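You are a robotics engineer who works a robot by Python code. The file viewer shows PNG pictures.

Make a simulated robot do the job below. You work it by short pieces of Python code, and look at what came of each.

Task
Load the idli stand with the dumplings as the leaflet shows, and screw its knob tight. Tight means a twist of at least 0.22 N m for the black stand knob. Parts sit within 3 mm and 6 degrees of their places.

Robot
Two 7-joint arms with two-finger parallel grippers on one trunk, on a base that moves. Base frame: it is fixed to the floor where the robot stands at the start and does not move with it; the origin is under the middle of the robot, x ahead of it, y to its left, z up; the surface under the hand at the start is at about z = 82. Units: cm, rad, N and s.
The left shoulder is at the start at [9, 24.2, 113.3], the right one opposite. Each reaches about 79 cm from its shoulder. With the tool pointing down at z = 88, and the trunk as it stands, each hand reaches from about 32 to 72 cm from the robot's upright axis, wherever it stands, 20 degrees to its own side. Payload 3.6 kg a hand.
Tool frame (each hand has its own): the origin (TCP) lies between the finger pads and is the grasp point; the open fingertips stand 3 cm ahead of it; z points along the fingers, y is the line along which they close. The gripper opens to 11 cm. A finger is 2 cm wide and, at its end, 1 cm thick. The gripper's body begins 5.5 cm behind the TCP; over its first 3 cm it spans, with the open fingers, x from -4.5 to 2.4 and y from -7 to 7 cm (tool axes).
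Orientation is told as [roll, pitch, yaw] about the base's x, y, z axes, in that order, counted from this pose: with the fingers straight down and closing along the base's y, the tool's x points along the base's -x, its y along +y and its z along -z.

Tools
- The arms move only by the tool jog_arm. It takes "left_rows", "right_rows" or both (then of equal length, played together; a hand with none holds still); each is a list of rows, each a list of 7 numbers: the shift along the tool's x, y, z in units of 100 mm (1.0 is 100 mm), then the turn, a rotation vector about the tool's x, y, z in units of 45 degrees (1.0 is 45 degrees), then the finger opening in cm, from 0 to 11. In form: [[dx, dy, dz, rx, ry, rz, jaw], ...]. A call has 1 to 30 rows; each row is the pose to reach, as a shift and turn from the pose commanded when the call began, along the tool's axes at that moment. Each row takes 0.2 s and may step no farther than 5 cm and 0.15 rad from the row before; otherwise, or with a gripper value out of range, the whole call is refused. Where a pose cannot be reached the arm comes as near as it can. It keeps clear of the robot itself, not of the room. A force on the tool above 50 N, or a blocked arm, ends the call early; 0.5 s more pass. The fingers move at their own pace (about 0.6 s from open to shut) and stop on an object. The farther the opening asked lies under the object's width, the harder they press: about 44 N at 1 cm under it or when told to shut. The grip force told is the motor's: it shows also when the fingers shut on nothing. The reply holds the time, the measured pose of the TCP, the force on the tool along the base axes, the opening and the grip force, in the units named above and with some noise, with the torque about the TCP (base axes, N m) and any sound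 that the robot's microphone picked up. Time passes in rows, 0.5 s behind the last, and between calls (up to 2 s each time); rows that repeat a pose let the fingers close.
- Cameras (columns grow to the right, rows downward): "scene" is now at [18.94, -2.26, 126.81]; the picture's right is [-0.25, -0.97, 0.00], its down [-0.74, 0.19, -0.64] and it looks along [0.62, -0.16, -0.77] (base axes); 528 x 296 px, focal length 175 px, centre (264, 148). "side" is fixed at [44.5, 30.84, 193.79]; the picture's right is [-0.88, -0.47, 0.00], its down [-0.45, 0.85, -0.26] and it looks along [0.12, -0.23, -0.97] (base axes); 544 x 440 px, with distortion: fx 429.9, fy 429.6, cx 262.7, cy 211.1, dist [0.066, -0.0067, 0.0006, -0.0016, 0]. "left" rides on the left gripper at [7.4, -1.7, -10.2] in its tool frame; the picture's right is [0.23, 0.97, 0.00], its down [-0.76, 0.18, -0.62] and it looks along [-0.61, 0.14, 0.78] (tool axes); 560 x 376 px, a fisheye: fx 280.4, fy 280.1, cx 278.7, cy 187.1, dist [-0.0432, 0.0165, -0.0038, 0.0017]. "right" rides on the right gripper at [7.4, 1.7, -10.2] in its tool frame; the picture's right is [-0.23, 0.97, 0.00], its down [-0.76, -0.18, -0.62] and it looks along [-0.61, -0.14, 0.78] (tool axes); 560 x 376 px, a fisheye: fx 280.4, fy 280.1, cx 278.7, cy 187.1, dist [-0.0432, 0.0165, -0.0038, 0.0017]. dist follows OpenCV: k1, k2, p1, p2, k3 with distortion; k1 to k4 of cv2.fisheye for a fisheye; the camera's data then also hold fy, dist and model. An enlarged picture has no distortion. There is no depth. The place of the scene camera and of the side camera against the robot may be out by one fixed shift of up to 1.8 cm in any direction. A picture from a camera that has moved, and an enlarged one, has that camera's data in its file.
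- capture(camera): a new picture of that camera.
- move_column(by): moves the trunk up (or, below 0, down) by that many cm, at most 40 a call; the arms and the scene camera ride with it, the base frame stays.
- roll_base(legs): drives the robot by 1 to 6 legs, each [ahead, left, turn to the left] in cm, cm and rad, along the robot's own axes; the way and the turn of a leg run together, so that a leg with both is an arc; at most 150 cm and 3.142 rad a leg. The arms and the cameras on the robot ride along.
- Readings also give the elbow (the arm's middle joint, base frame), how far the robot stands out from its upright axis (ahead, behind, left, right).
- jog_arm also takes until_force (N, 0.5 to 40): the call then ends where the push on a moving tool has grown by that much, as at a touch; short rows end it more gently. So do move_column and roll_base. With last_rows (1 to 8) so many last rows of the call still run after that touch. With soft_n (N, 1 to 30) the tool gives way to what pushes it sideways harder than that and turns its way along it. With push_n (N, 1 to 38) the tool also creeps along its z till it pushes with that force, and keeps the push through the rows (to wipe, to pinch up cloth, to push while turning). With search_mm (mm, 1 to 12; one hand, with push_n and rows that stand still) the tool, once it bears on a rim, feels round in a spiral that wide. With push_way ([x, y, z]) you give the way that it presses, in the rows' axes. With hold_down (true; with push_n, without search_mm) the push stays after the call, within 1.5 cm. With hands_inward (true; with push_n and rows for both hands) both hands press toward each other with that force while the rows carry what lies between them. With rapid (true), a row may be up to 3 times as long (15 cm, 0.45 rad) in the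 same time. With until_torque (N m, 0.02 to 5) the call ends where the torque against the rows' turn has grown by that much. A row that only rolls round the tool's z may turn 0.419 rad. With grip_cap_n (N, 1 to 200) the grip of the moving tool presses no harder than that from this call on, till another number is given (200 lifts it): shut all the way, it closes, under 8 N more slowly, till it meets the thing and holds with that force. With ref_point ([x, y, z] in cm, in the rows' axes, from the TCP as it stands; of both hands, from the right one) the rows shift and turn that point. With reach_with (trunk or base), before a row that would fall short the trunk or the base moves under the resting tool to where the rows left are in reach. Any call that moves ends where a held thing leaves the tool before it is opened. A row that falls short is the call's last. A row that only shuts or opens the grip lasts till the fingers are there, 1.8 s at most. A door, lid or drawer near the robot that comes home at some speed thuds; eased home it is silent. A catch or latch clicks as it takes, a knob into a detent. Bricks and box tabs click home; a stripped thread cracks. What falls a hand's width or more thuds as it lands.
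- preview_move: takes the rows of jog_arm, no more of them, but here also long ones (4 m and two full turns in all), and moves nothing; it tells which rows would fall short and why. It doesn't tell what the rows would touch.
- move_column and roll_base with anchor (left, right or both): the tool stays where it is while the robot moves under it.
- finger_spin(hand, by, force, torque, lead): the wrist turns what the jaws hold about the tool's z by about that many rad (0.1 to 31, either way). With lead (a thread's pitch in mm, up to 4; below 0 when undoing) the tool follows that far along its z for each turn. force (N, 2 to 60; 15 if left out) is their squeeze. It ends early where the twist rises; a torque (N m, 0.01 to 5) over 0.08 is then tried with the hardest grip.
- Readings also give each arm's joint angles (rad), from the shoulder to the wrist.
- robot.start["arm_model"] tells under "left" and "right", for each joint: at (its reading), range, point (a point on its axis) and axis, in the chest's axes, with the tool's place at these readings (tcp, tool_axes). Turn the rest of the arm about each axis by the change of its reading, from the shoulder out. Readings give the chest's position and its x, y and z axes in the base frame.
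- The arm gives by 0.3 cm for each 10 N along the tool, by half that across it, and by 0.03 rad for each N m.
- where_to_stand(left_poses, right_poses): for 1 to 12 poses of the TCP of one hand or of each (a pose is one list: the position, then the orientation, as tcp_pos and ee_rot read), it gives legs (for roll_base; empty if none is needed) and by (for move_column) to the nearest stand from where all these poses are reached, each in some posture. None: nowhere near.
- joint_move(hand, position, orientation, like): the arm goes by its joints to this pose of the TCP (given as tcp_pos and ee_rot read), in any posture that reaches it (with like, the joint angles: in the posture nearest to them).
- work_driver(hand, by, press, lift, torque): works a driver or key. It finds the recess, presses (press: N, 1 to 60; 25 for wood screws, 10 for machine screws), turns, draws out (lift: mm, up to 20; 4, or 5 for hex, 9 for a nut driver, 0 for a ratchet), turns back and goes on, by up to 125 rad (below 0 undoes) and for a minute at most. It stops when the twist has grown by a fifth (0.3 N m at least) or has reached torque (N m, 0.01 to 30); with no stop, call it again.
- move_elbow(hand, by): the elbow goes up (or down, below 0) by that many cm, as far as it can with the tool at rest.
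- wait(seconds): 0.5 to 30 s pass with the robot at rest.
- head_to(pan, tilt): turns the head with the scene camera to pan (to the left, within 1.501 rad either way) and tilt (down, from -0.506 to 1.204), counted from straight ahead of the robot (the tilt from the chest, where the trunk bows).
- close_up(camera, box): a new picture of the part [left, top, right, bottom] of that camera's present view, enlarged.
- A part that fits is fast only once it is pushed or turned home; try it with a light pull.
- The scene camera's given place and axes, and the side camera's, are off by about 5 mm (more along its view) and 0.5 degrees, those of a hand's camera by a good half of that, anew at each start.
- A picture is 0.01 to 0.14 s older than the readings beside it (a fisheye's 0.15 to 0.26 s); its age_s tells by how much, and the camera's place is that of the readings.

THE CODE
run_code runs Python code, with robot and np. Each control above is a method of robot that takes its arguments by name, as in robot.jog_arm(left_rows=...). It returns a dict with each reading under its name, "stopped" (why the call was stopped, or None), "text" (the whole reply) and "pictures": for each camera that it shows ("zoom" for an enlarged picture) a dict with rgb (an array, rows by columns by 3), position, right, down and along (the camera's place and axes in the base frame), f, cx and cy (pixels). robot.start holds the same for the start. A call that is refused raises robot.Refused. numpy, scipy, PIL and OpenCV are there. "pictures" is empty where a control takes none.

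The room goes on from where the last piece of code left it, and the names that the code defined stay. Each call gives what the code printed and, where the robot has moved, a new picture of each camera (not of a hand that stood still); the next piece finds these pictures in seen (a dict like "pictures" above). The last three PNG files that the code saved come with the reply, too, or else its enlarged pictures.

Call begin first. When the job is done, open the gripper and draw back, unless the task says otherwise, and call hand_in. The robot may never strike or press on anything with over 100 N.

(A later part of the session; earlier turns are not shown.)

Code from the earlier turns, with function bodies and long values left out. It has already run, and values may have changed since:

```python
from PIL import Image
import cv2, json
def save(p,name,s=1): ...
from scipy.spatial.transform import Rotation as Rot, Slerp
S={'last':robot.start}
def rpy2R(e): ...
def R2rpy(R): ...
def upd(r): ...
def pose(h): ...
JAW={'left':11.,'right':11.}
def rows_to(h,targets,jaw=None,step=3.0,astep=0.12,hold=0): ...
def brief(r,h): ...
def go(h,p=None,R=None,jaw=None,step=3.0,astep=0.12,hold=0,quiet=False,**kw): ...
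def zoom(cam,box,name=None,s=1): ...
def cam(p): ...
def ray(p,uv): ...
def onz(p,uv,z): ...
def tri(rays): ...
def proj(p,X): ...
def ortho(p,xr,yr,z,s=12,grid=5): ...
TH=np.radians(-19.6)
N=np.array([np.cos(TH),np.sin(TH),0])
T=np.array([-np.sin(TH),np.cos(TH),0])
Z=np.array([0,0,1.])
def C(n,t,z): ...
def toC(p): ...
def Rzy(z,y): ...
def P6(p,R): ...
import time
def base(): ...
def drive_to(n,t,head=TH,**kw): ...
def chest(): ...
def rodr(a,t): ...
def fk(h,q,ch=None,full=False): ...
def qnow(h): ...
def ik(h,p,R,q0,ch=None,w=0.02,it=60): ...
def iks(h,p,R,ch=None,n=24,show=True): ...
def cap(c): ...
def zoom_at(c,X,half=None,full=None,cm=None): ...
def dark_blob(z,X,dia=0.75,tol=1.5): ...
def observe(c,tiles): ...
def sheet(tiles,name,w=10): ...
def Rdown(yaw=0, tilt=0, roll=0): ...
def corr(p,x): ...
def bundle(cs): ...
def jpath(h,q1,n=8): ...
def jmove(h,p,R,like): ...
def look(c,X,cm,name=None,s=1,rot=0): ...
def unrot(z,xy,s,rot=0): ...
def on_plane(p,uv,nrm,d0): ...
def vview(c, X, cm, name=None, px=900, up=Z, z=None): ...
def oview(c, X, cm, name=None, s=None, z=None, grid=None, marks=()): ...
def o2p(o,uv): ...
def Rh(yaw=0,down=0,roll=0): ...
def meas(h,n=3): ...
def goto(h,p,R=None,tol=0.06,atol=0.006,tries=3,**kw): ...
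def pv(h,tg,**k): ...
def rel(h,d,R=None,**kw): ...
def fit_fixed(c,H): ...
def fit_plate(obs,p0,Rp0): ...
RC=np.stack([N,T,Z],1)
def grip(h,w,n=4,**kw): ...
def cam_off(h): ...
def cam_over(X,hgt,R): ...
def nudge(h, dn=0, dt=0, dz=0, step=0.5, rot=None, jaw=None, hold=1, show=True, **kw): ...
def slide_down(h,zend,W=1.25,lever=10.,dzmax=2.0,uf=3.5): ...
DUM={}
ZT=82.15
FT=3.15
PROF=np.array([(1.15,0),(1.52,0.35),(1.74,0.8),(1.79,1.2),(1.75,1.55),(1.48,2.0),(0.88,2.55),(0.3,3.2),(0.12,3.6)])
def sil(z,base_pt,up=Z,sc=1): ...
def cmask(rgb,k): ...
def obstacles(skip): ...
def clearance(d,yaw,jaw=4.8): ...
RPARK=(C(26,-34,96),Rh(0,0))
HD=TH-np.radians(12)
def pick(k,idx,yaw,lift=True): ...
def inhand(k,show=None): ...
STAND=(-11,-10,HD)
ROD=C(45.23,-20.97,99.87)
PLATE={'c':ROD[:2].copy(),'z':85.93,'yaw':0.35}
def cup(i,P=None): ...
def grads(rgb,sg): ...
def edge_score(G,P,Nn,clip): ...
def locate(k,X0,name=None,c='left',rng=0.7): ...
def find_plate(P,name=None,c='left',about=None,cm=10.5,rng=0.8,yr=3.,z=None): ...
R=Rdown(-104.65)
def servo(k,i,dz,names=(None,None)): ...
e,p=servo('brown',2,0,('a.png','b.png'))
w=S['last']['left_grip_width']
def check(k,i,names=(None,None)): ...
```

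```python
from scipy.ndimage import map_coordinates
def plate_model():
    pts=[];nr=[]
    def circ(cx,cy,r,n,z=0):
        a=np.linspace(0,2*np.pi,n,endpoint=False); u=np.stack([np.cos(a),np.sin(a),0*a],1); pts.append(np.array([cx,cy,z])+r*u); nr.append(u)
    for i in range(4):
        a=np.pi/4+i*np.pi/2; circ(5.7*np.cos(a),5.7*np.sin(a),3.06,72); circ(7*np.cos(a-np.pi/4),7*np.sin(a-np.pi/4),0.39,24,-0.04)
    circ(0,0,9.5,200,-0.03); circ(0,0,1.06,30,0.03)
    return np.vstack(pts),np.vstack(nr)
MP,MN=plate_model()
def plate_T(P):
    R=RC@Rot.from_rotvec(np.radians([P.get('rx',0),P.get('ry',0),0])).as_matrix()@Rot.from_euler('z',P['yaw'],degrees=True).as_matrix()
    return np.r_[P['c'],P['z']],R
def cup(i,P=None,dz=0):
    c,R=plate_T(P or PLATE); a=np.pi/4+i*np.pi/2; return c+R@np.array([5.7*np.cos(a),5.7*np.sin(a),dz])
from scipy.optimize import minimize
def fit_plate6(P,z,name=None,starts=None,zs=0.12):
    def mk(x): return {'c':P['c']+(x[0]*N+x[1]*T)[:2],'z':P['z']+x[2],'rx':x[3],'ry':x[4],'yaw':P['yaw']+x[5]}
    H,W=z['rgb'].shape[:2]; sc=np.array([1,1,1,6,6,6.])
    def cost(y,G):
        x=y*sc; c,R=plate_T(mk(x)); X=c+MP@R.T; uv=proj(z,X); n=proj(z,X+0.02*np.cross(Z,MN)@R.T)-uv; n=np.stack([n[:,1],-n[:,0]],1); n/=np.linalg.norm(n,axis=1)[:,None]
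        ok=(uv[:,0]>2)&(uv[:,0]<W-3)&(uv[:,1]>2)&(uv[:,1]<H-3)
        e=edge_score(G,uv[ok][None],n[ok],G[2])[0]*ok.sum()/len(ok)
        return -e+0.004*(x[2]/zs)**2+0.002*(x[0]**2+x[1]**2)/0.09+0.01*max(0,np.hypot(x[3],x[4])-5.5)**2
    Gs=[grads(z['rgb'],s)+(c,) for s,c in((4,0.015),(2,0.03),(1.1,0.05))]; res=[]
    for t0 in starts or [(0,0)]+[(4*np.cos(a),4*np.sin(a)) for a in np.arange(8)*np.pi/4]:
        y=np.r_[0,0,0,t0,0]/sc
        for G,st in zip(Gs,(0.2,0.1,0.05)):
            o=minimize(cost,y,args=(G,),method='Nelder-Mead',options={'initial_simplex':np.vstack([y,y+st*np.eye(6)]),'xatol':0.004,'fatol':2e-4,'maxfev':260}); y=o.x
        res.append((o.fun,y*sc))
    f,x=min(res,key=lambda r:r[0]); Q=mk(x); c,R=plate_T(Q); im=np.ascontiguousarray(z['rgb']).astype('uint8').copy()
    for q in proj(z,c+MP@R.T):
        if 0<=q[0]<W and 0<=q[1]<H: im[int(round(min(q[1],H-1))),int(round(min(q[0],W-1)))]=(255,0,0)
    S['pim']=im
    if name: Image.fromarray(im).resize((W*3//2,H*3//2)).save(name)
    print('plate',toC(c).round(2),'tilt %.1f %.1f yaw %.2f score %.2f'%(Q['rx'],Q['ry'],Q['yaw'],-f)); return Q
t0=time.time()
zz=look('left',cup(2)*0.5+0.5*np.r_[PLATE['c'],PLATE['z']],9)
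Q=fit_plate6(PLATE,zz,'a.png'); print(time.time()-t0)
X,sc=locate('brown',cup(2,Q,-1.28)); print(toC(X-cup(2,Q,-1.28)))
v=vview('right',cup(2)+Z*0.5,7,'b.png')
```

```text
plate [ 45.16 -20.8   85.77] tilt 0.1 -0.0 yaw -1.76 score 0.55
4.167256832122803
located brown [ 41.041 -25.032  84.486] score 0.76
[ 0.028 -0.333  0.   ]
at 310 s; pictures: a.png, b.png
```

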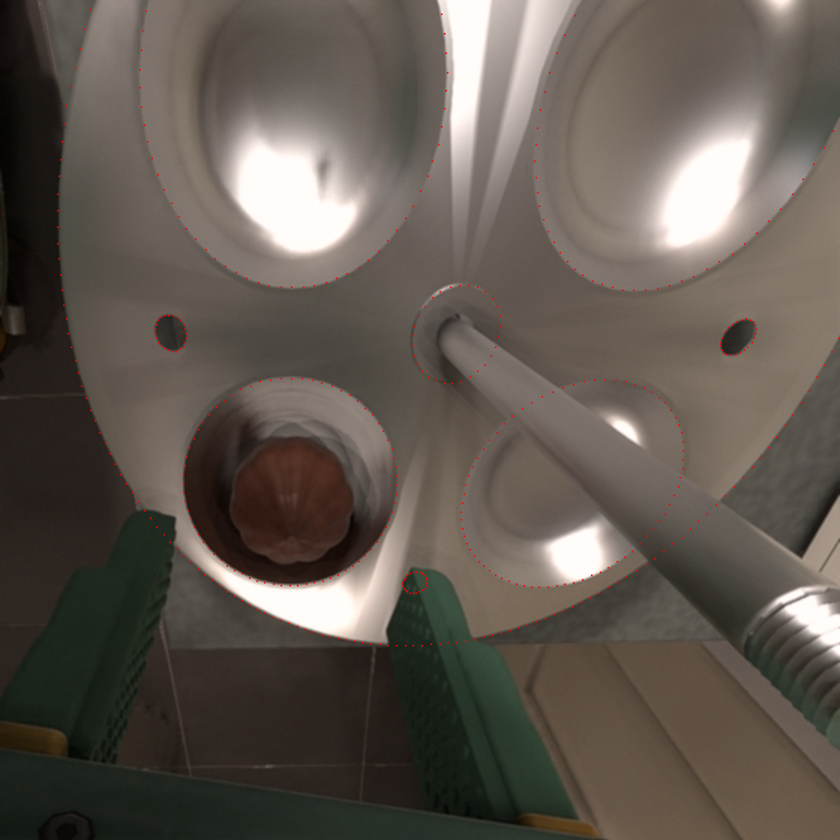

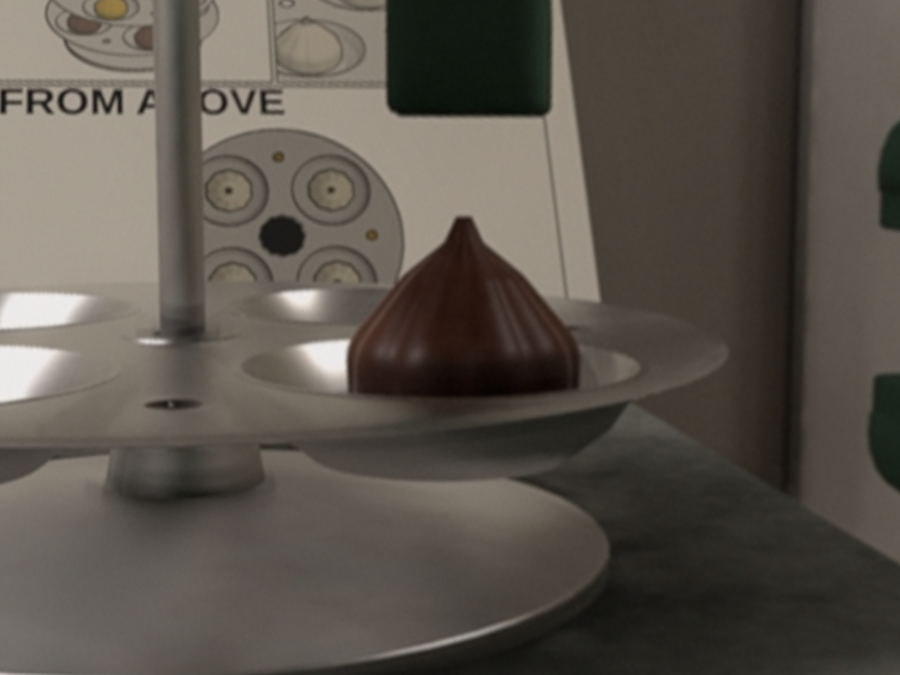

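```python
PLATE=dict(Q); PLATE['z']=85.85; PLATE['rx']=PLATE['ry']=0
def close_soft(cap=3.5):
    r=upd(robot.jog_arm(left_rows=[[0,0,0,0,0,0,0.]]*6,grip_cap_n=cap)); JAW['left']=0
    for i in range(3):
        w0=r['left_grip_width']; r=upd(robot.wait(seconds=0.6))
        if abs(r['left_grip_width']-w0)<0.03: break
    print('grip',r['left_grip_width'],r['left_grip_force'],toC(r['left_wrist_force'])); return r['left_grip_width']
BIAS=np.array([0.3,-0.08,0])   # where the left camera sees a thing that is centred between the pads
p,R=pose('left'); e=toC(X-R@BIAS-p); print(e)
nudge('left',e[0],e[1],0,jaw=4.4,hold=3); nudge('left',0,0,89.15-p[2],step=0.3,until_force=3)
v=vview('right',cup(2)+Z*0.5,5,'a.png')
close_soft(); nudge('left',0,0,0.4,step=0.1)
v=vview('right',cup(2)+Z*0.5,5,'b.png')
```

```text
[ 0.089  0.21  -8.323]
left [ 41.171 -25.146  92.88 ] moved [0.22 0.41 0.07] F [-0.3  0.5  0.3] T [-0.05  0.01  0.  ] w 4.28  
left [ 41.12  -25.154  89.11 ] moved [-0.05 -0.01 -3.77] F [ 0.3  0.  -0.3] T [-0.04 -0.04  0.01] w 4.38  
grip 2.58 2.7 [-0.647 -0.867  3.7  ]
left [ 41.114 -25.166  89.84 ] moved [0.01 0.12 0.46] F [-1.2  0.   3.5] T [-0.03  0.03  0.  ] w 1.91
at 319 s; pictures: scene, left, side, a.png, b.png
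```

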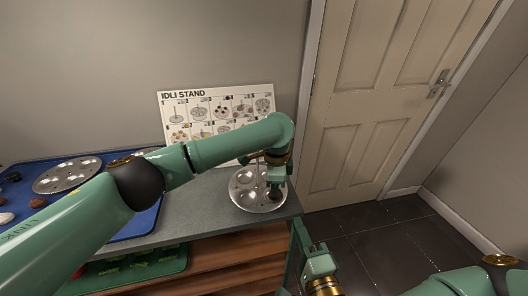

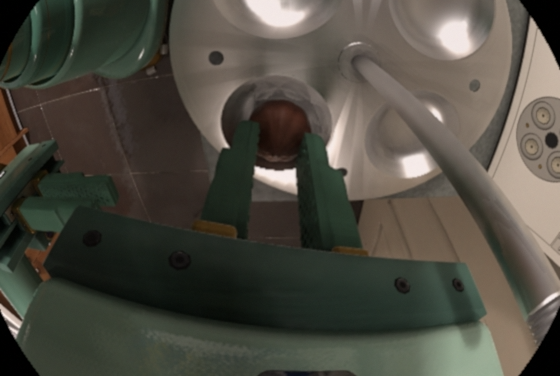

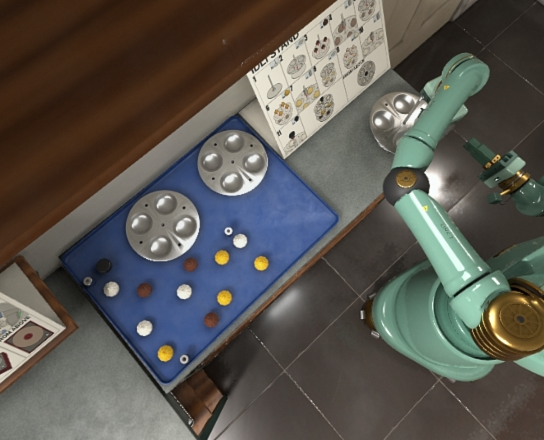

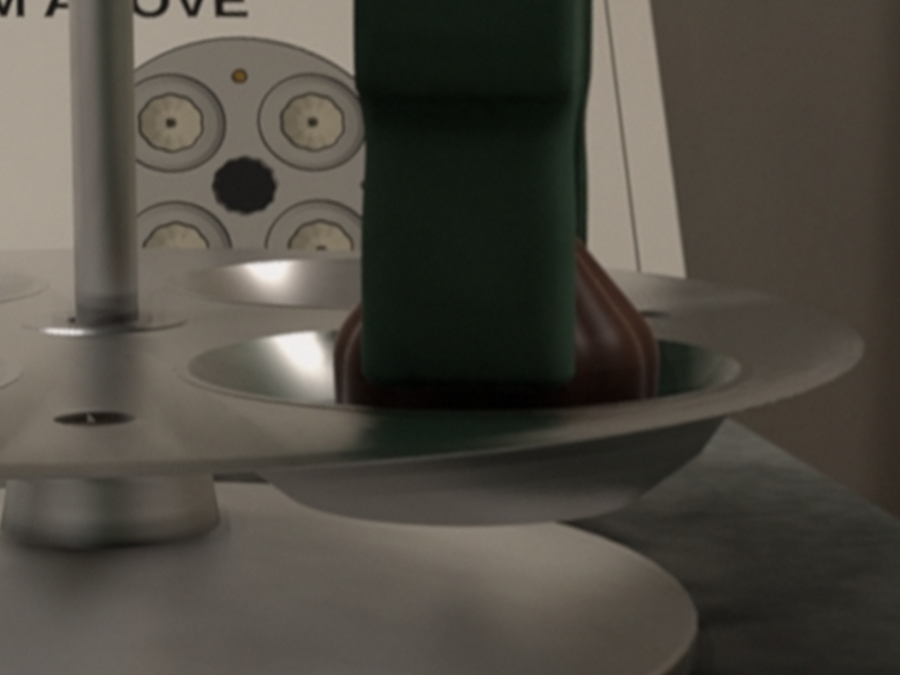

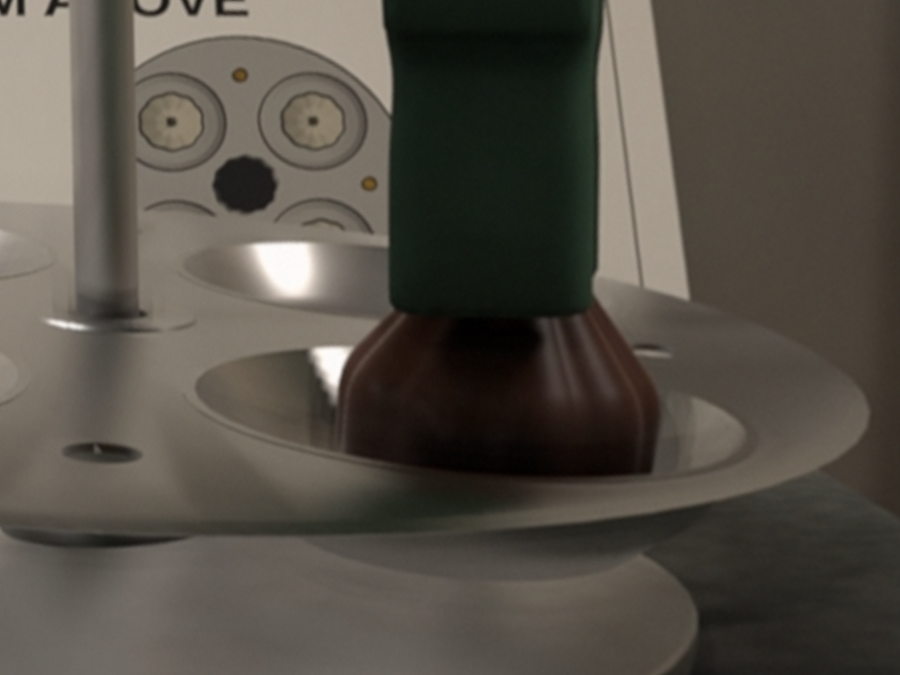

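```python
r=upd(robot.jog_arm(left_rows=[[0,0,0,0,0,0,float(w)] for w in np.linspace(2.0,4.6,20)]+[[0,0,0,0,0,0,4.6]]*2)); JAW['left']=4.6; brief(r,'left')
nudge('left',0,0,3,step=0.6,jaw=5.5); upd(robot.wait(seconds=1))
def check(k,i,names=(None,None),starts=((0,0),)):
    upd(robot.wait(seconds=0.5))
    zz=look('left',cup(i)*0.5+0.5*np.r_[PLATE['c'],PLATE['z']],9); Q=fit_plate6(PLATE,zz,names[1],starts=starts)
    X,sc=locate(k,cup(i,Q,-1.25),names[0]); print('  RESULT cup',i,'off',toC(X-cup(i,Q,-1.25))[:2].round(2)); return Q,X
Q,X=check('brown',2,('a.png',None),starts=None)
v=vview('right',cup(2)+Z*0.5,5,'b.png')
```

```text
left pos [30.29, -37.54, 89.87] rot [-0.005, 0.002, -2.166] F [0.1, -0.2, -0.2] T [0.0, 0.0, 0.01] w 4.56 gf 0.1 stop None
    left joints allow a turn about the tool's z of: [3.316, -3.316]
left [ 41.085 -25.262  92.6  ] moved [-0.04 -0.06  2.73] F [0.4 0.6 0.4] T [-0.01  0.01 -0.03] w 5.45  
plate [ 45.14 -20.72  85.83] tilt 0.1 -0.1 yaw -1.42 score 0.55
located brown [ 41.183 -24.949  84.571] score 0.77
  RESULT cup 2 off [ 0.17 -0.3 ]
at 328 s; pictures: scene, left, side, a.png, b.png
```

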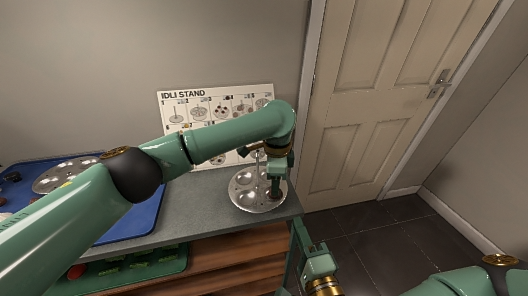

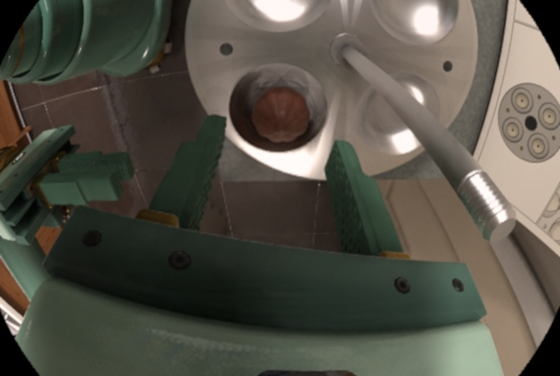

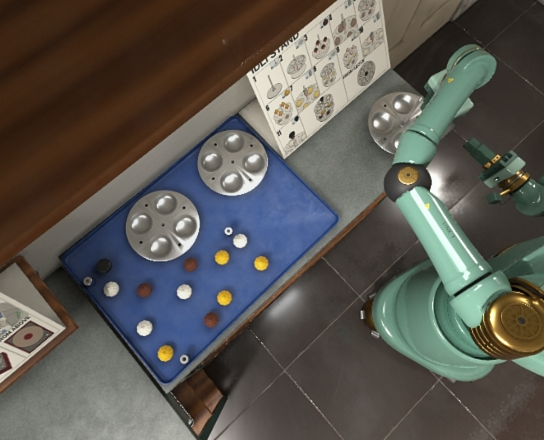

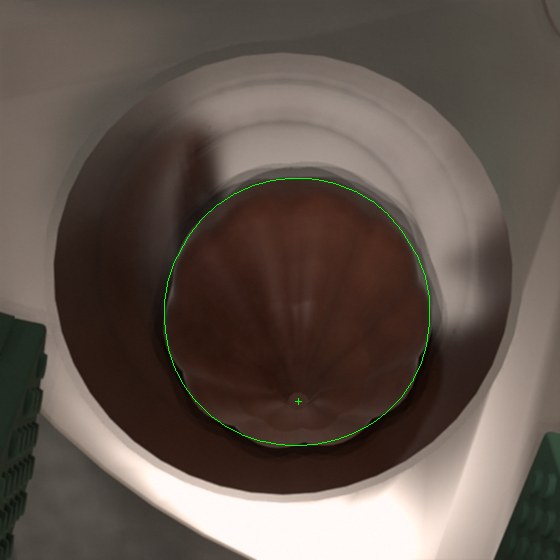

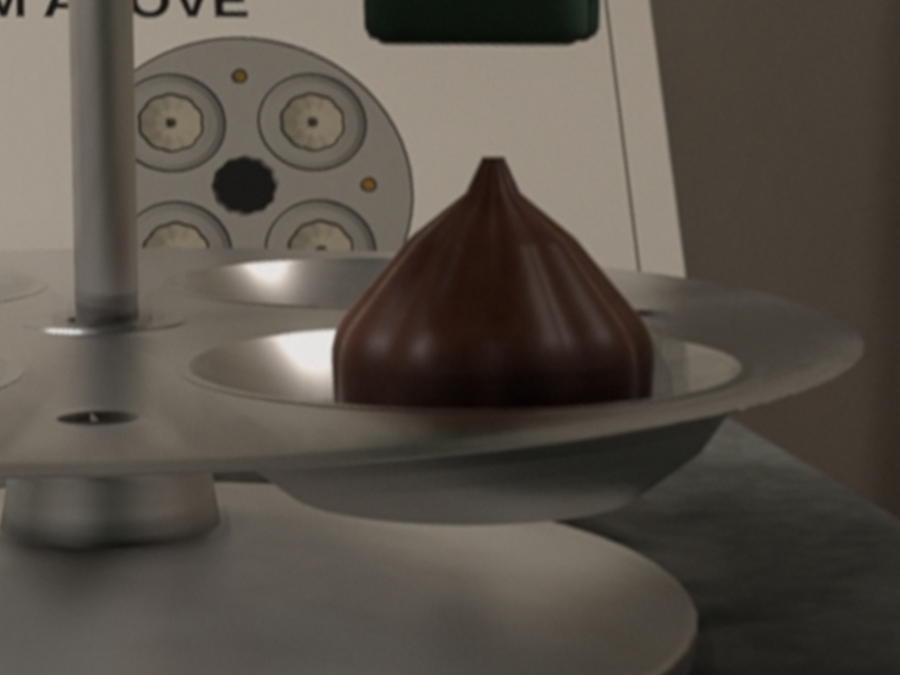

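```python
PLATE.update(yaw=Q['yaw'],c=(PLATE['c']+Q['c'])/2)
TRAY=(-7,33,HD); ZPICK=86.2
def pick(k,idx,yaw):
    d=DUM[k][idx]; R=Rdown(yaw); X=C(d[0],d[1],ZT)
    go('left',X+Z*17,R,jaw=7,quiet=True)
    r=go('left',X+Z*8.3,R,jaw=7,quiet=True)
    if 'out of reach' in r['text'] or r['stopped']: brief(r,'left'); raise RuntimeError('reach')
    upd(robot.wait(seconds=0.5)); X,sc=locate(k,X)
    assert sc>0.5 and np.linalg.norm(toC(X)[:2]-d)<0.7
    p,R=pose('left'); e=toC(X-R@(BIAS*0.5)-p); dz=ZPICK-(p[2]+ZT+8.3)/2
    nudge('left',e[0],e[1],-0.5,jaw=4.8,hold=3,show=False)
    r=nudge('left',0,0,dz+0.5,step=0.4,until_force=4)
    assert not r['stopped']
    S['pz']=(pose('left')[0][2]+ZPICK)/2
    w=close_soft(3.5); assert 3.25<w<3.9 and S['last']['left_wrist_force'][2]<2.5
    DUM[k][idx]=np.array([-100.,-100.])
    nudge('left',0,0,3,step=0.5,show=False); r=nudge('left',0,0,12,step=2,show=False); assert r['left_grip_width']>3.2
def cup_yaw(i,th=30):
    a=PLATE['yaw']+45+90*i; return (a+th+235)%360-235
def cur_yaw(): return (np.degrees(R2rpy(pose('left')[1])[2]-TH)+235)%360-235
def go_yaw(p,yaw,**kw):
    y0=cur_yaw(); p0=pose('left')[0]; n=int(max(1,np.ceil(abs(yaw-y0)/120)))
    for j in range(1,n+1):
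        r=go('left',p0+(p-p0)*j/n,Rdown(y0+(yaw-y0)*j/n),quiet=True,**kw)
        if 'out of reach' in r['text'] or r['stopped']: brief(r,'left'); raise RuntimeError('reach')
def to_tray(st=None):
    p,R=pose('left'); go('left',np.r_[p[:2],109],R,quiet=True,step=2)
    go_yaw(C(40,0,109),-30); go('right',*RPARK,quiet=True); drive_to(*(st or TRAY))
def to_stand():
    b=toC(np.r_[base()[:2],0]); go_yaw(C(b[0]+50,b[1]+10,109),-30); drive_to(*STAND)
def place(k,i,yaw=None,gap=0.3):
    yaw=cup_yaw(i) if yaw is None else yaw
    go_yaw(C(42,-5,109),yaw); go_yaw(np.r_[cup(i)[:2],108],yaw); zt=PLATE['z']+3.0+gap
    r=go('left',np.r_[cup(i)[:2],zt+2.2],Rdown(yaw),step=1,until_force=4,quiet=True); assert not r['stopped']
    zs=[]
    for it in range(2):
        upd(robot.wait(seconds=0.5)); p,R=pose('left')
        zz=look('left',cup(i)*0.5+0.5*np.r_[PLATE['c'],PLATE['z']],9); Q=fit_plate6(PLATE,zz,starts=((0,0),(2,2),(-2,-2)))
        X,sc=locate(k,p+R@np.array([0.2,0,S['pz']-ZT-(Q['z']-PLATE['z'])*0]))
        e=toC(cup(i,Q)-X); hgt=p[2]-3.0-(cup(i,Q)[2]+PLATE['z'])/2
        print('  off',e[:2].round(2),'in hand',(R.T@(X-p)).round(2),'tips over rim %.2f'%hgt); assert np.linalg.norm(e[:2])<0.9 and sc>0.35
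        if it==0: nudge('left',e[0],e[1],0,show=False); r=nudge('left',0,0,gap+0.4-hgt,step=0.25,until_force=3,show=False)
        else: r=nudge('left',e[0],e[1],gap-(hgt+gap+0.4)/2,step=0.1,until_force=3)
        assert not r['stopped']
    w=S['last']['left_grip_width']; r=upd(robot.jog_arm(left_rows=[[0,0,0,0,0,0,w+0.55]]*7)); JAW['left']=w+0.55
    nudge('left',0,0,1,step=0.25,show=False); nudge('left',0,0,2.7,step=0.6,jaw=5.5,show=False)
    Q,X=check(k,i,('a.png',None)); PLATE['yaw']=Q['yaw']; OFF[i]=toC(X-cup(i,Q,-1.25))[:2]
OFF={2:np.array([0.17,-0.3])}
to_tray(); pick('brown',3,-30); to_stand(); place('brown',0)
```

```text
base [-7.058 32.729] -0.554 None
located brown [41.017 51.601 82.15 ] score 0.60
left [41.212 51.679 86.11 ] moved [-0.13 -0.11 -4.06] F [ 0.4  0.5 -0.3] T [ 0.    0.   -0.01] w 4.88  
grip 3.42 7.2 [0. 0. 0.]
base [-10.05   -9.576] -0.534 None
plate [ 45.19 -20.85  85.93] tilt 0.0 -0.3 yaw -1.34 score 0.50
located brown [ 49.662 -16.934  87.365] score 0.70
  off [-0.35  0.02] in hand [-0.14 -0.06  4.  ] tips over rim 2.47
plate [ 45.18 -21.01  85.85] tilt -0.4 -0.1 yaw -1.46 score 0.50
located brown [ 49.194 -17.01   85.795] score 0.55
  off [ 0.12 -0.07] in hand [ 0.05 -0.05  4.  ] tips over rim 0.96
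left [ 49.401 -17.046  89.24 ] moved [ 0.25 -0.11 -0.56] F [ 0.3 -0.5 -0.1] T [-0.02 -0.03  0.02] w 3.42  
plate [ 45.26 -21.04  85.92] tilt -0.5 -0.2 yaw -1.64 score 0.48
located brown [ 49.372 -17.192  84.651] score 0.74
  RESULT cup 0 off [-0.03 -0.06]
at 376 s; pictures: scene, right, left, side, a.png
```

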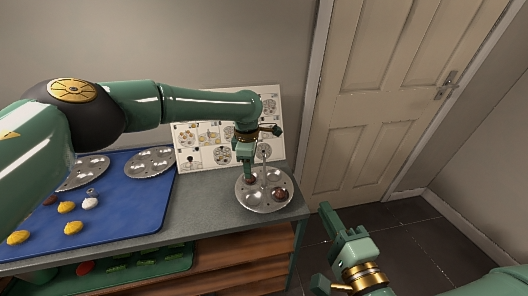

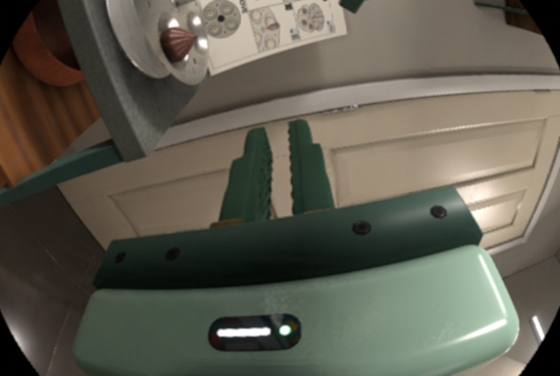

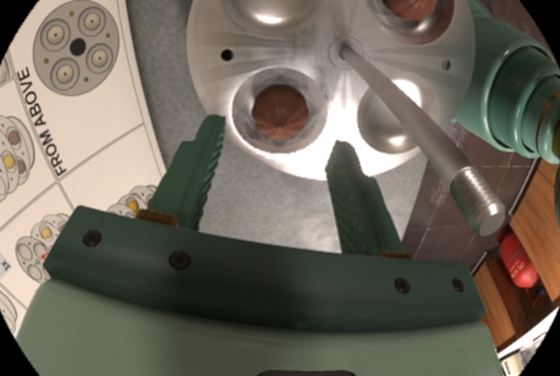

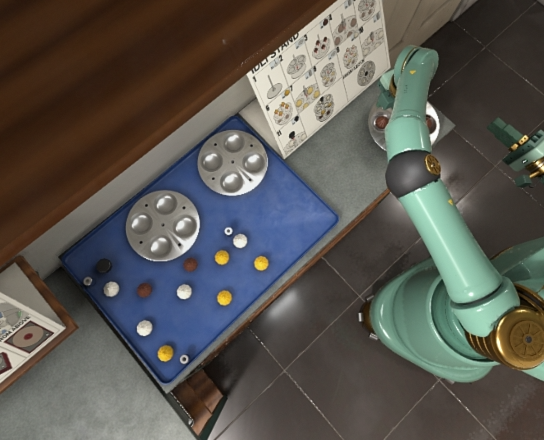

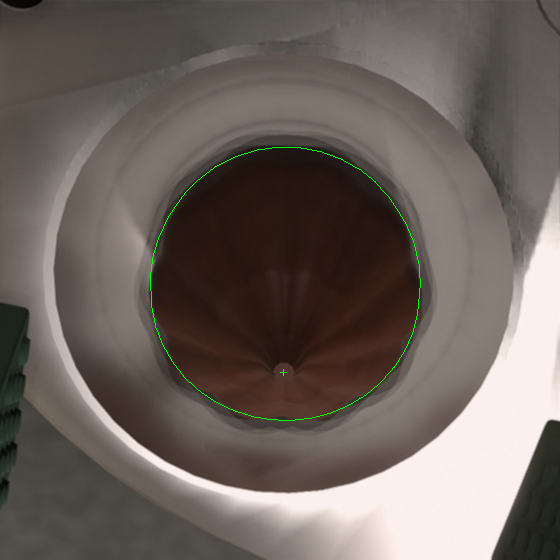

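```python
to_tray(); pick('brown',1,-10); to_stand(); place('brown',3)
```

```text
base [-7.298 33.015] -0.535 None
located brown [55.078 46.58  82.15 ] score 0.63
left [55.654 46.716 86.59 ] moved [ 0.16 -0.04 -3.4 ] F [-0.8  0.1  0.1] T [0.01 0.   0.01] w 4.81  
grip 3.4 6.8 [-0.276 -0.417  0.7  ]
base [-11.027 -10.349] -0.524 None
left pos [37.7, -38.88, 107.94] rot [0.001, 0.001, -0.636] F [0.0, 1.0, 0.1] T [0.01, 0.0, 0.02] w 3.4 gf 7.2 stop None
    left hand out of reach, approached as far as the arm can: row 8 (row 8: joint 2 at its end (1 is at the shoulder); short by 1.3 cm and 0.0 rad) | left joints allow a turn about the tool's z of: [4.363, -1.745]
Traceback (most recent call last):
  File "code54", line 1, in <module>
    to_tray(); pick('brown',1,-10); to_stand(); place('brown',3)
                                                ~~~~~^^^^^^^^^^^
  File "code53", line 33, in place
    go_yaw(C(42,-5,109),yaw); go_yaw(np.r_[cup(i)[:2],108],yaw); zt=PLATE['z']+3.0+gap
                              ~~~~~~^^^^^^^^^^^^^^^^^^^^^^^^^^^
  File "code53", line 25, in go_yaw
    if 'out of reach' in r['text'] or r['stopped']: brief(r,'left'); raise RuntimeError('reach')
                                                                     ^^^^^^^^^^^^^^^^^^^^^^^^^^^
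RuntimeError: reach
at 407 s; pictures: scene, right, left, side, 627_zoom.png
```

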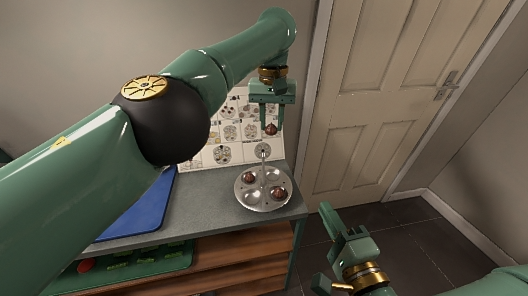

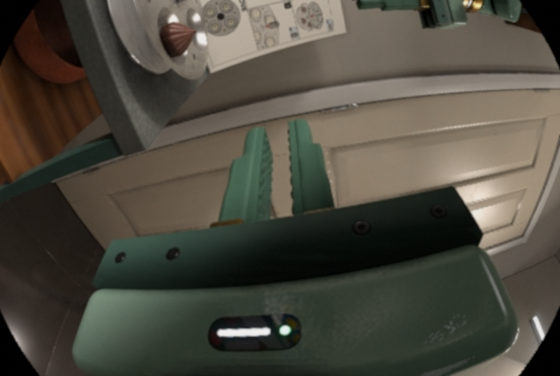

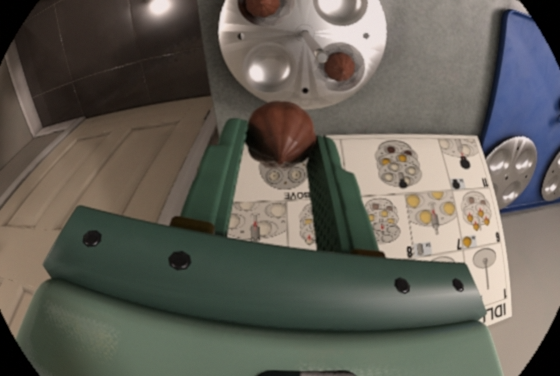

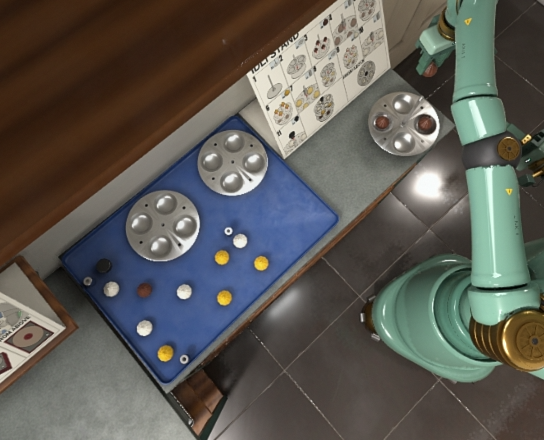

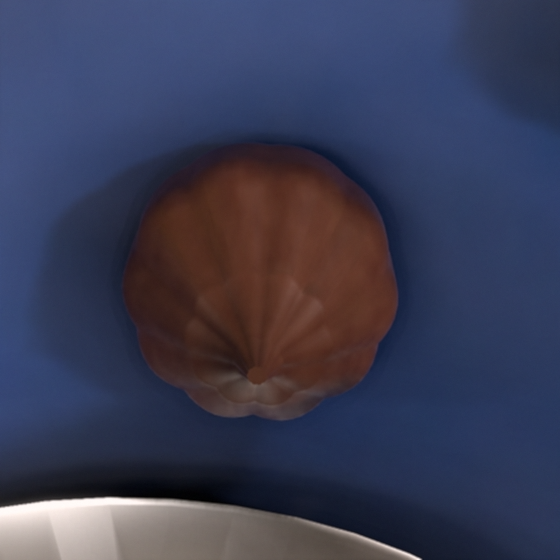

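```python
go('left',C(44,-10,109),Rdown(-16),quiet=True)
STAND=(-10,-18,HD); drive_to(*STAND); place('brown',3)
```

```text
base [ -9.764 -17.712] -0.555 None
plate [ 44.99 -20.9   85.88] tilt -0.4 -0.4 yaw -1.72 score 0.53
located brown [ 48.809 -24.415  87.483] score 0.62
  off [ 0.09 -0.64] in hand [0.76 0.02 4.24] tips over rim 2.83
plate [ 45.06 -20.96  85.82] tilt -0.2 -0.6 yaw -1.65 score 0.56
located brown [ 49.004 -25.299  85.163] score 0.71
  off [-0.03  0.19] in hand [ 0.52 -0.06  4.24] tips over rim 0.55
left [ 49.376 -25.175  89.18 ] moved [-0.1   0.21 -0.23] F [ 0.4  0.4 -0.3] T [ 0.02 -0.02 -0.03] w 3.4  
plate [ 45.09 -20.85  85.8 ] tilt 0.2 0.8 yaw -1.63 score 0.57
located brown [ 48.856 -24.896  84.489] score 0.68
  RESULT cup 3 off [-0.14  0.1 ]
at 433 s; pictures: scene, right, left, side, a.png
```

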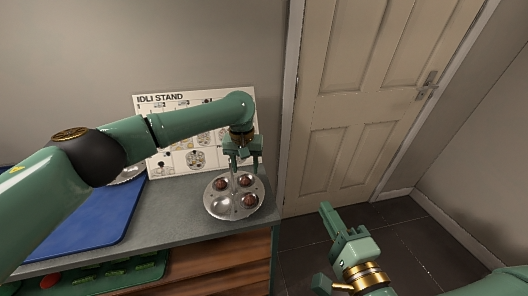

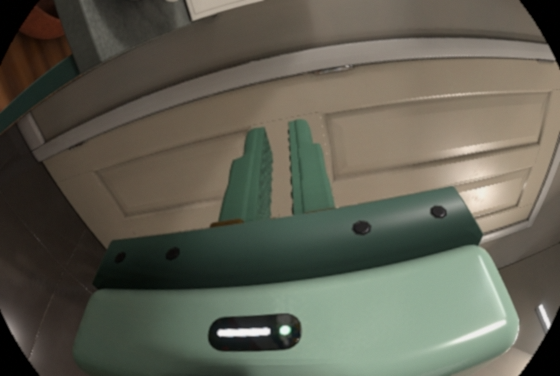

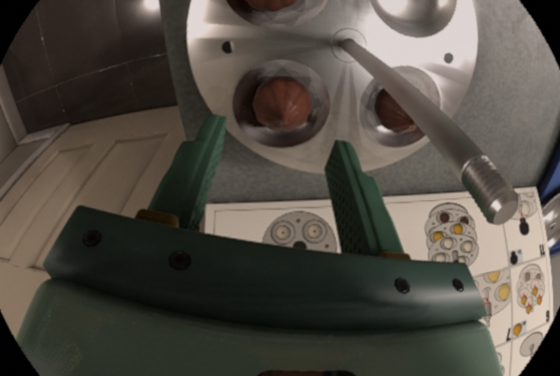

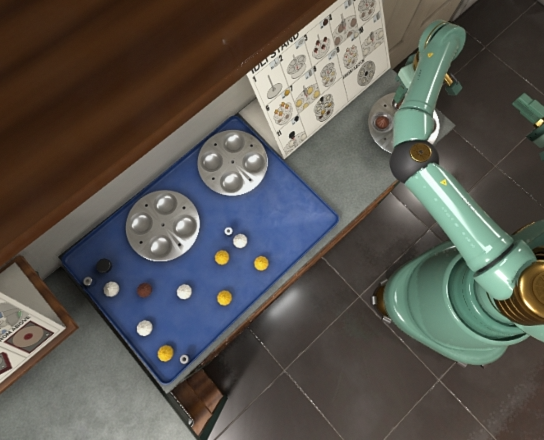

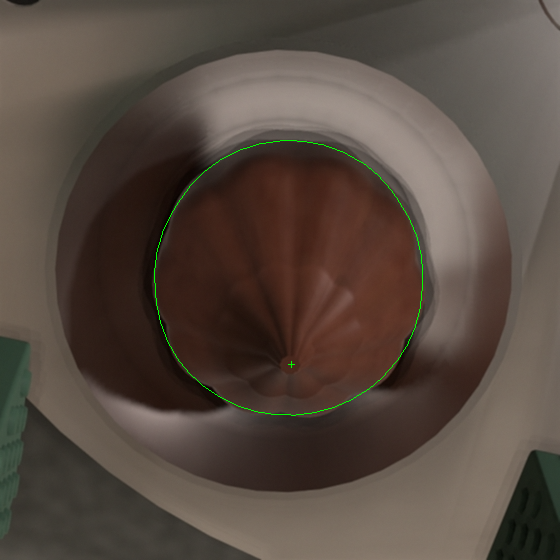

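```python
def cpose():
    c=cap('left'); p,R=pose('left'); pc=np.array(c['position'])-R@np.array([7.4,-1.7,-10.2]); return pc,R
print(toC(cpose()[0]-pose('left')[0]))
def pick(k,idx,yaw):
    d=DUM[k][idx]; R=Rdown(yaw); X=C(d[0],d[1],ZT)
    go_yaw(X+Z*17,yaw,jaw=7); go_yaw(X+Z*8.3,yaw,jaw=7)
    upd(robot.wait(seconds=0.5)); X,sc=locate(k,X)
    assert sc>0.45 and np.linalg.norm(toC(X)[:2]-d)<0.7
    pc,R=cpose(); p=pose('left')[0]; e=toC(X-R@(BIAS*0.5)-pc); dz=ZPICK+1.0-(p[2]+pc[2])/2
    nudge('left',e[0],e[1],-0.5,jaw=4.8,hold=3,show=False)
    r=nudge('left',0,0,dz+0.5,step=0.4,until_force=4,show=False); assert not r['stopped']
    upd(robot.wait(seconds=0.5)); pc,R=cpose(); p=pose('left')[0]; zn=((p[2]+pc[2])+ZPICK+1.0)/3
    X,sc=locate(k,X); e=toC(X-R@(BIAS*0.5)-pc); e=e*(sc>0.4)*(np.linalg.norm(e[:2])<0.5)
    r=nudge('left',e[0],e[1],ZPICK-zn,step=0.25,until_force=4,hold=2); assert not r['stopped']
    pc,R=cpose(); S['pz']=(pose('left')[0][2]+pc[2]+ZPICK)/3
    w=close_soft(3.5); assert 3.25<w<3.9 and S['last']['left_wrist_force'][2]<2.5
    DUM[k][idx]=np.array([-100.,-100.])
    nudge('left',0,0,3,step=0.5,show=False); r=nudge('left',0,0,12,step=2,show=False); assert r['left_grip_width']>3.2
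def place(k,i,yaw=None,gap=0.3):
    yaw=cup_yaw(i) if yaw is None else yaw
    go_yaw(C(42,-5,109),yaw); go_yaw(np.r_[cup(i)[:2],108],yaw); zt=PLATE['z']+3.0+gap
    r=go('left',np.r_[cup(i)[:2],zt+2.2],Rdown(yaw),step=1,until_force=4,quiet=True); assert not r['stopped'] and 'out of reach' not in r['text']
    for it in range(2):
        upd(robot.wait(seconds=0.5)); p,R=cpose()
        zz=look('left',cup(i)*0.5+0.5*np.r_[PLATE['c'],PLATE['z']],9); Q=fit_plate6(PLATE,zz,starts=((0,0),(2,2),(-2,-2)))
        X,sc=locate(k,p+R@np.array([0.2,0,S['pz']-ZT]))
        e=toC(cup(i,Q)-X); hgt=(p[2]*2+pose('left')[0][2])/3-3.0-(cup(i,Q)[2]+PLATE['z'])/2
        print('  off',e[:2].round(2),'in hand',(R.T@(X-p)).round(2),'tips over rim %.2f'%hgt); assert np.linalg.norm(e[:2])<0.9 and sc>0.35
        if it==0: nudge('left',e[0],e[1],0,show=False); r=nudge('left',0,0,gap+0.4-hgt,step=0.25,until_force=3,show=False)
        else: r=nudge('left',e[0]*0.8,e[1]*0.8,gap-(hgt+gap+0.4)/2,step=0.1,until_force=3)
        assert not r['stopped']
    w=S['last']['left_grip_width']; r=upd(robot.jog_arm(left_rows=[[0,0,0,0,0,0,w+0.55]]*7)); JAW['left']=w+0.55
    nudge('left',0,0,1,step=0.25,show=False); nudge('left',0,0,2.7,step=0.6,jaw=5.5,show=False)
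    Q,X=check(k,i,('a.png',None)); PLATE['yaw']=Q['yaw']; OFF[i]=toC(X-cup(i,Q,-1.25))[:2]
to_tray((-7,38,HD)); pick('brown',0,0); to_stand(); place('brown',1)
```

```text
[-0.072  0.103 -0.051]
base [-7.131 38.478] -0.552 None
located brown [57.938 59.011 82.15 ] score 0.68
located brown [57.723 59.187 82.15 ] score 0.61
left [57.934 58.854 86.12 ] moved [-0.02 -0.36 -1.19] F [ 0.1  0.1 -1.4] T [-0.02 -0.02 -0.02] w 4.78  
grip 3.35 5.5 [-0.134  0.377 -0.5  ]
base [-11.145 -18.426] -0.566 None
plate [ 45.21 -20.94  85.8 ] tilt 0.6 -0.1 yaw -1.50 score 0.51
located brown [ 41.118 -16.585  87.289] score 0.58
  off [ 0.17 -0.22] in hand [0.04 0.04 4.02] tips over rim 2.51
plate [ 45.25 -20.96  85.72] tilt 0.1 0.1 yaw -1.59 score 0.53
located brown [ 41.506 -16.894  85.489] score 0.58
  off [-0.17  0.08] in hand [0.03 0.04 4.02] tips over rim 0.78
left [ 41.356 -16.811  89.26 ] moved [-0.13  0.08 -0.43] F [ 0.2 -0.2 -0.2] T [-0.03  0.01  0.  ] w 3.35  
plate [ 45.28 -20.78  85.89] tilt 0.6 -0.2 yaw -1.56 score 0.56
located brown [ 41.473 -16.47   84.668] score 0.76
  RESULT cup 1 off [0.11 0.16]
at 490 s; pictures: scene, right, left, side, a.png
```

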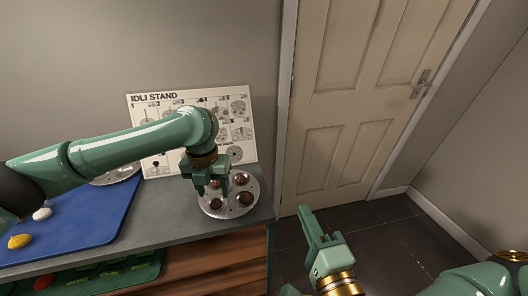

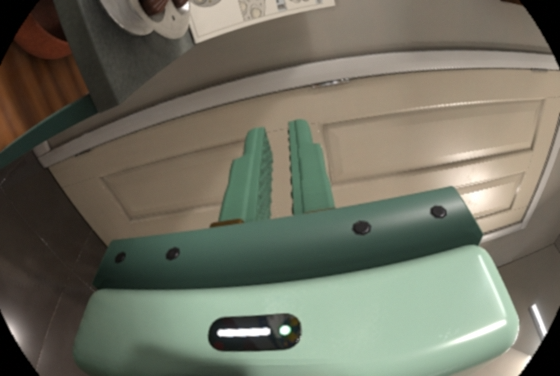

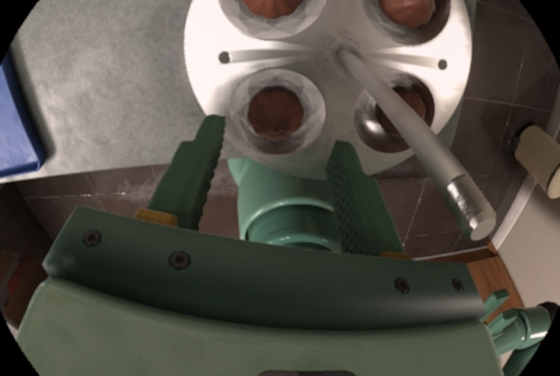

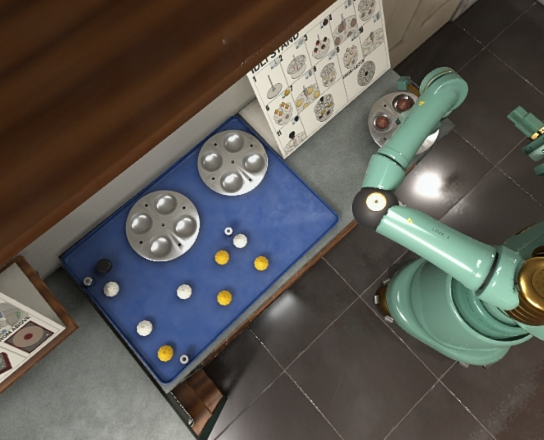

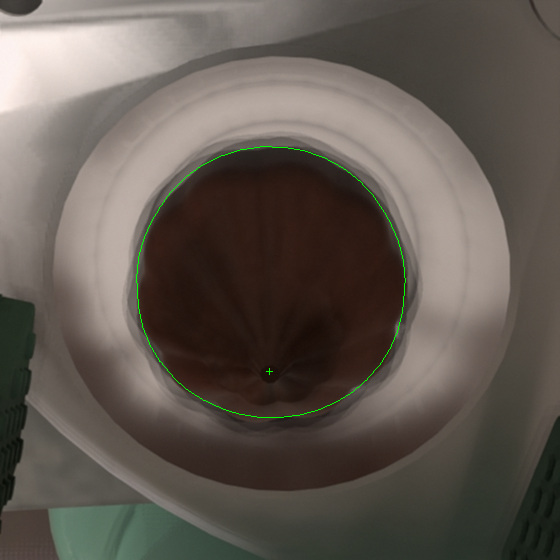

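```python
def survey(k,hgt=14,yaw=60,name='a.png'):
    p,R=pose('left'); 
    if p[2]<105: go('left',np.r_[p[:2],108],R,quiet=True,step=2)
    RL=Rdown(yaw,15); tl=cam_over(ROD,hgt,RL)
    go_yaw(np.r_[tl[:2],108],yaw,jaw=11); r=go('left',tl,RL,quiet=True); upd(robot.wait(seconds=0.7))
    if 'out of reach' in r['text']: brief(r,'left')
    zz=look('left',np.r_[PLATE['c'],PLATE['z']],10.5); Q=fit_plate6(PLATE,zz,starts=((0,0),)); 
    tl=[]
    for i in range(4):
        X,sc=locate(k,cup(i,Q,-1.25)); OFF[i]=toC(X-cup(i,Q,-1.25))[:2]; tl.append(cv2.resize(S['im'],(400,400)))
    print({i:(OFF[i].round(2),round(float(np.linalg.norm(OFF[i])),2)) for i in range(4)})
    o=oview('left',np.r_[Q['c'],Q['z']],10,z=zz)
    Image.fromarray(np.hstack([o['rgb'],np.vstack([np.hstack([tl[0],tl[3]]),np.hstack([tl[1],tl[2]])])])).save(name); PLATE['yaw']=Q['yaw']; return Q
Q=survey('brown')
```

```text
plate [ 45.09 -21.08  85.85] tilt 0.3 -0.6 yaw -1.36 score 0.90
located brown [ 49.218 -17.192  84.658] score 0.78
located brown [ 41.217 -16.801  84.578] score 0.86
located brown [ 41.153 -25.377  84.538] score 0.66
located brown [ 48.921 -25.132  84.618] score 0.69
{0: (array([-0.01, -0.06]), 0.06), 1: (array([0.05, 0.14]), 0.15), 2: (array([ 0.17, -0.37]), 0.41), 3: (array([-0.12,  0.06]), 0.13)}
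at 503 s; pictures: scene, left, side, a.png
```

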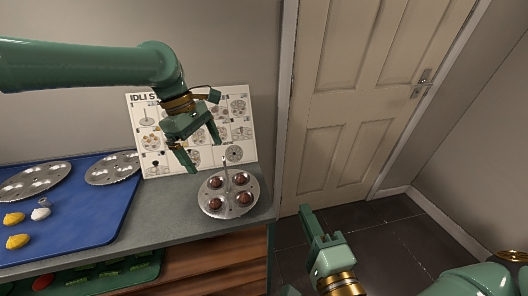

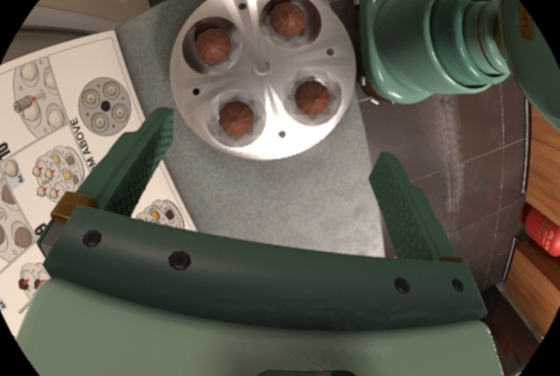

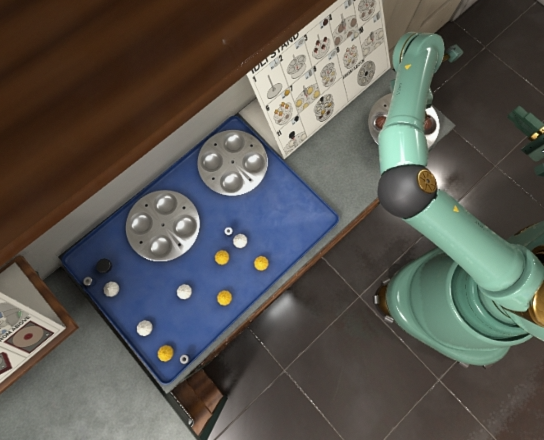

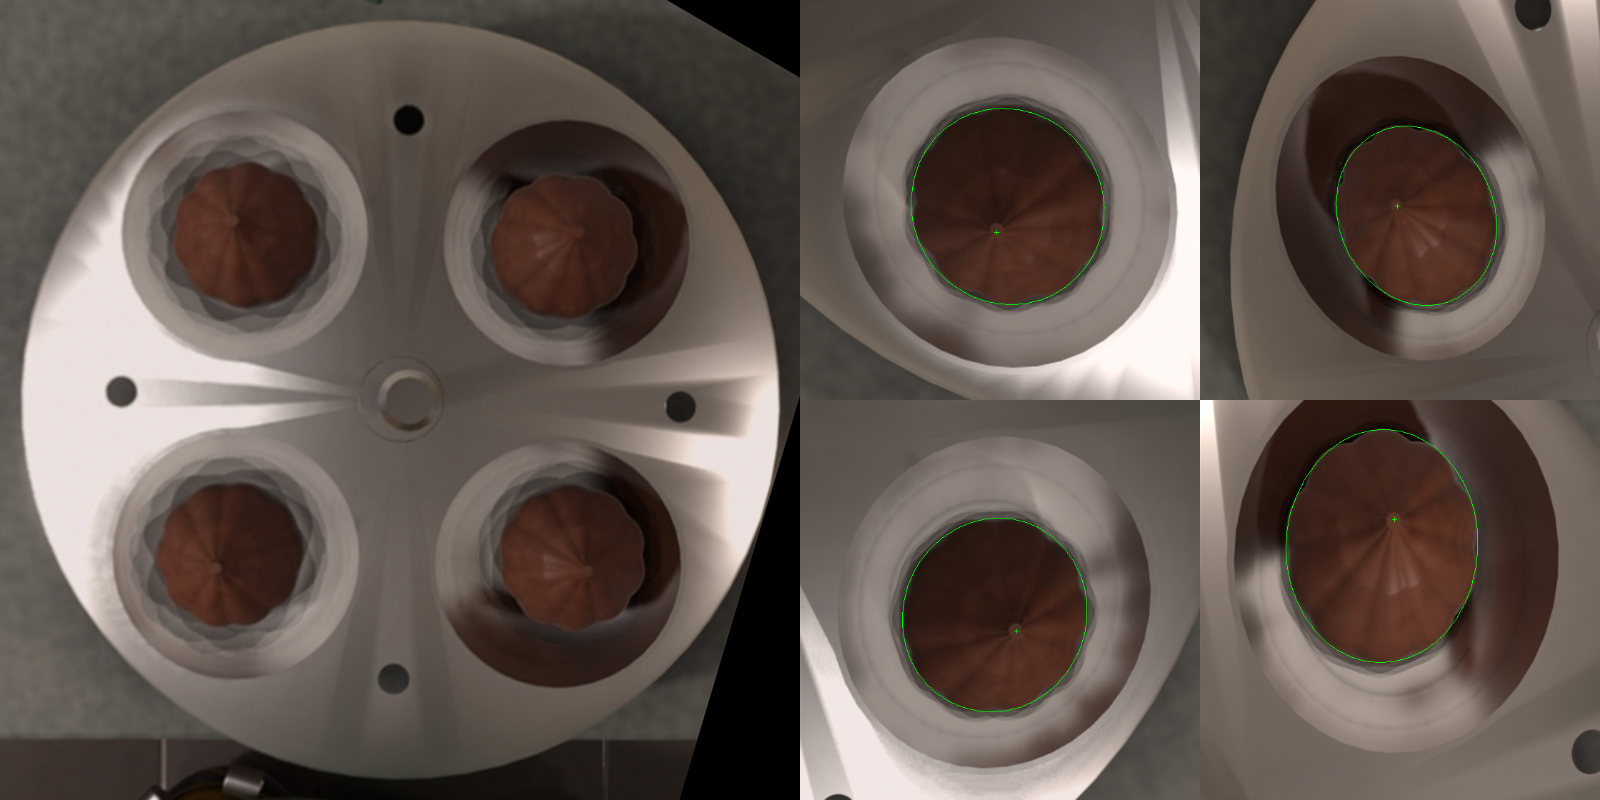

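```python
PLATE['c']=C(45.17,-20.93,0)[:2]
go('left',C(42,-8,110),Rdown(0),quiet=True)
drive_to(-13,-14,HD)
def hold_plate(yaw=None):
    yaw=PLATE['yaw'] if yaw is None else yaw
    R=Rh(yaw,0); c=np.r_[PLATE['c'],PLATE['z']-0.03]; ax=R[:,2]
    r=go('right',c-15*ax+Z*0,R,jaw=1.4,quiet=True,step=2)
    if 'out of reach' in r['text']: brief(r,'right'); raise RuntimeError
    p,_=meas('right',1); e=toC(c-15*ax-p); nudge('right',e[0]/2,e[1]/2,e[2]/2,show=False)
    d=toC(ax*4.9); r=nudge('right',d[0],d[1],0,step=0.4,until_force=3); assert not r['stopped']
    return vview('right',c-7*ax,3.5,'b.png')
pv('right',[(C(30.2,-20.7,85.8),Rh(-1.4)),(C(35.2,-20.7,85.8),Rh(-1.4))])
v=hold_plate()
```

```text
base [-12.283 -14.246] -0.567 None
8 every row is in reach
right [ 35.094 -20.57   85.91 ] moved [ 4.8  -0.02  0.11] F [ 0.3 -0.2  0.4] T [0.02 0.02 0.01] w 1.43
at 513 s; pictures: scene, right, left, side, b.png
```

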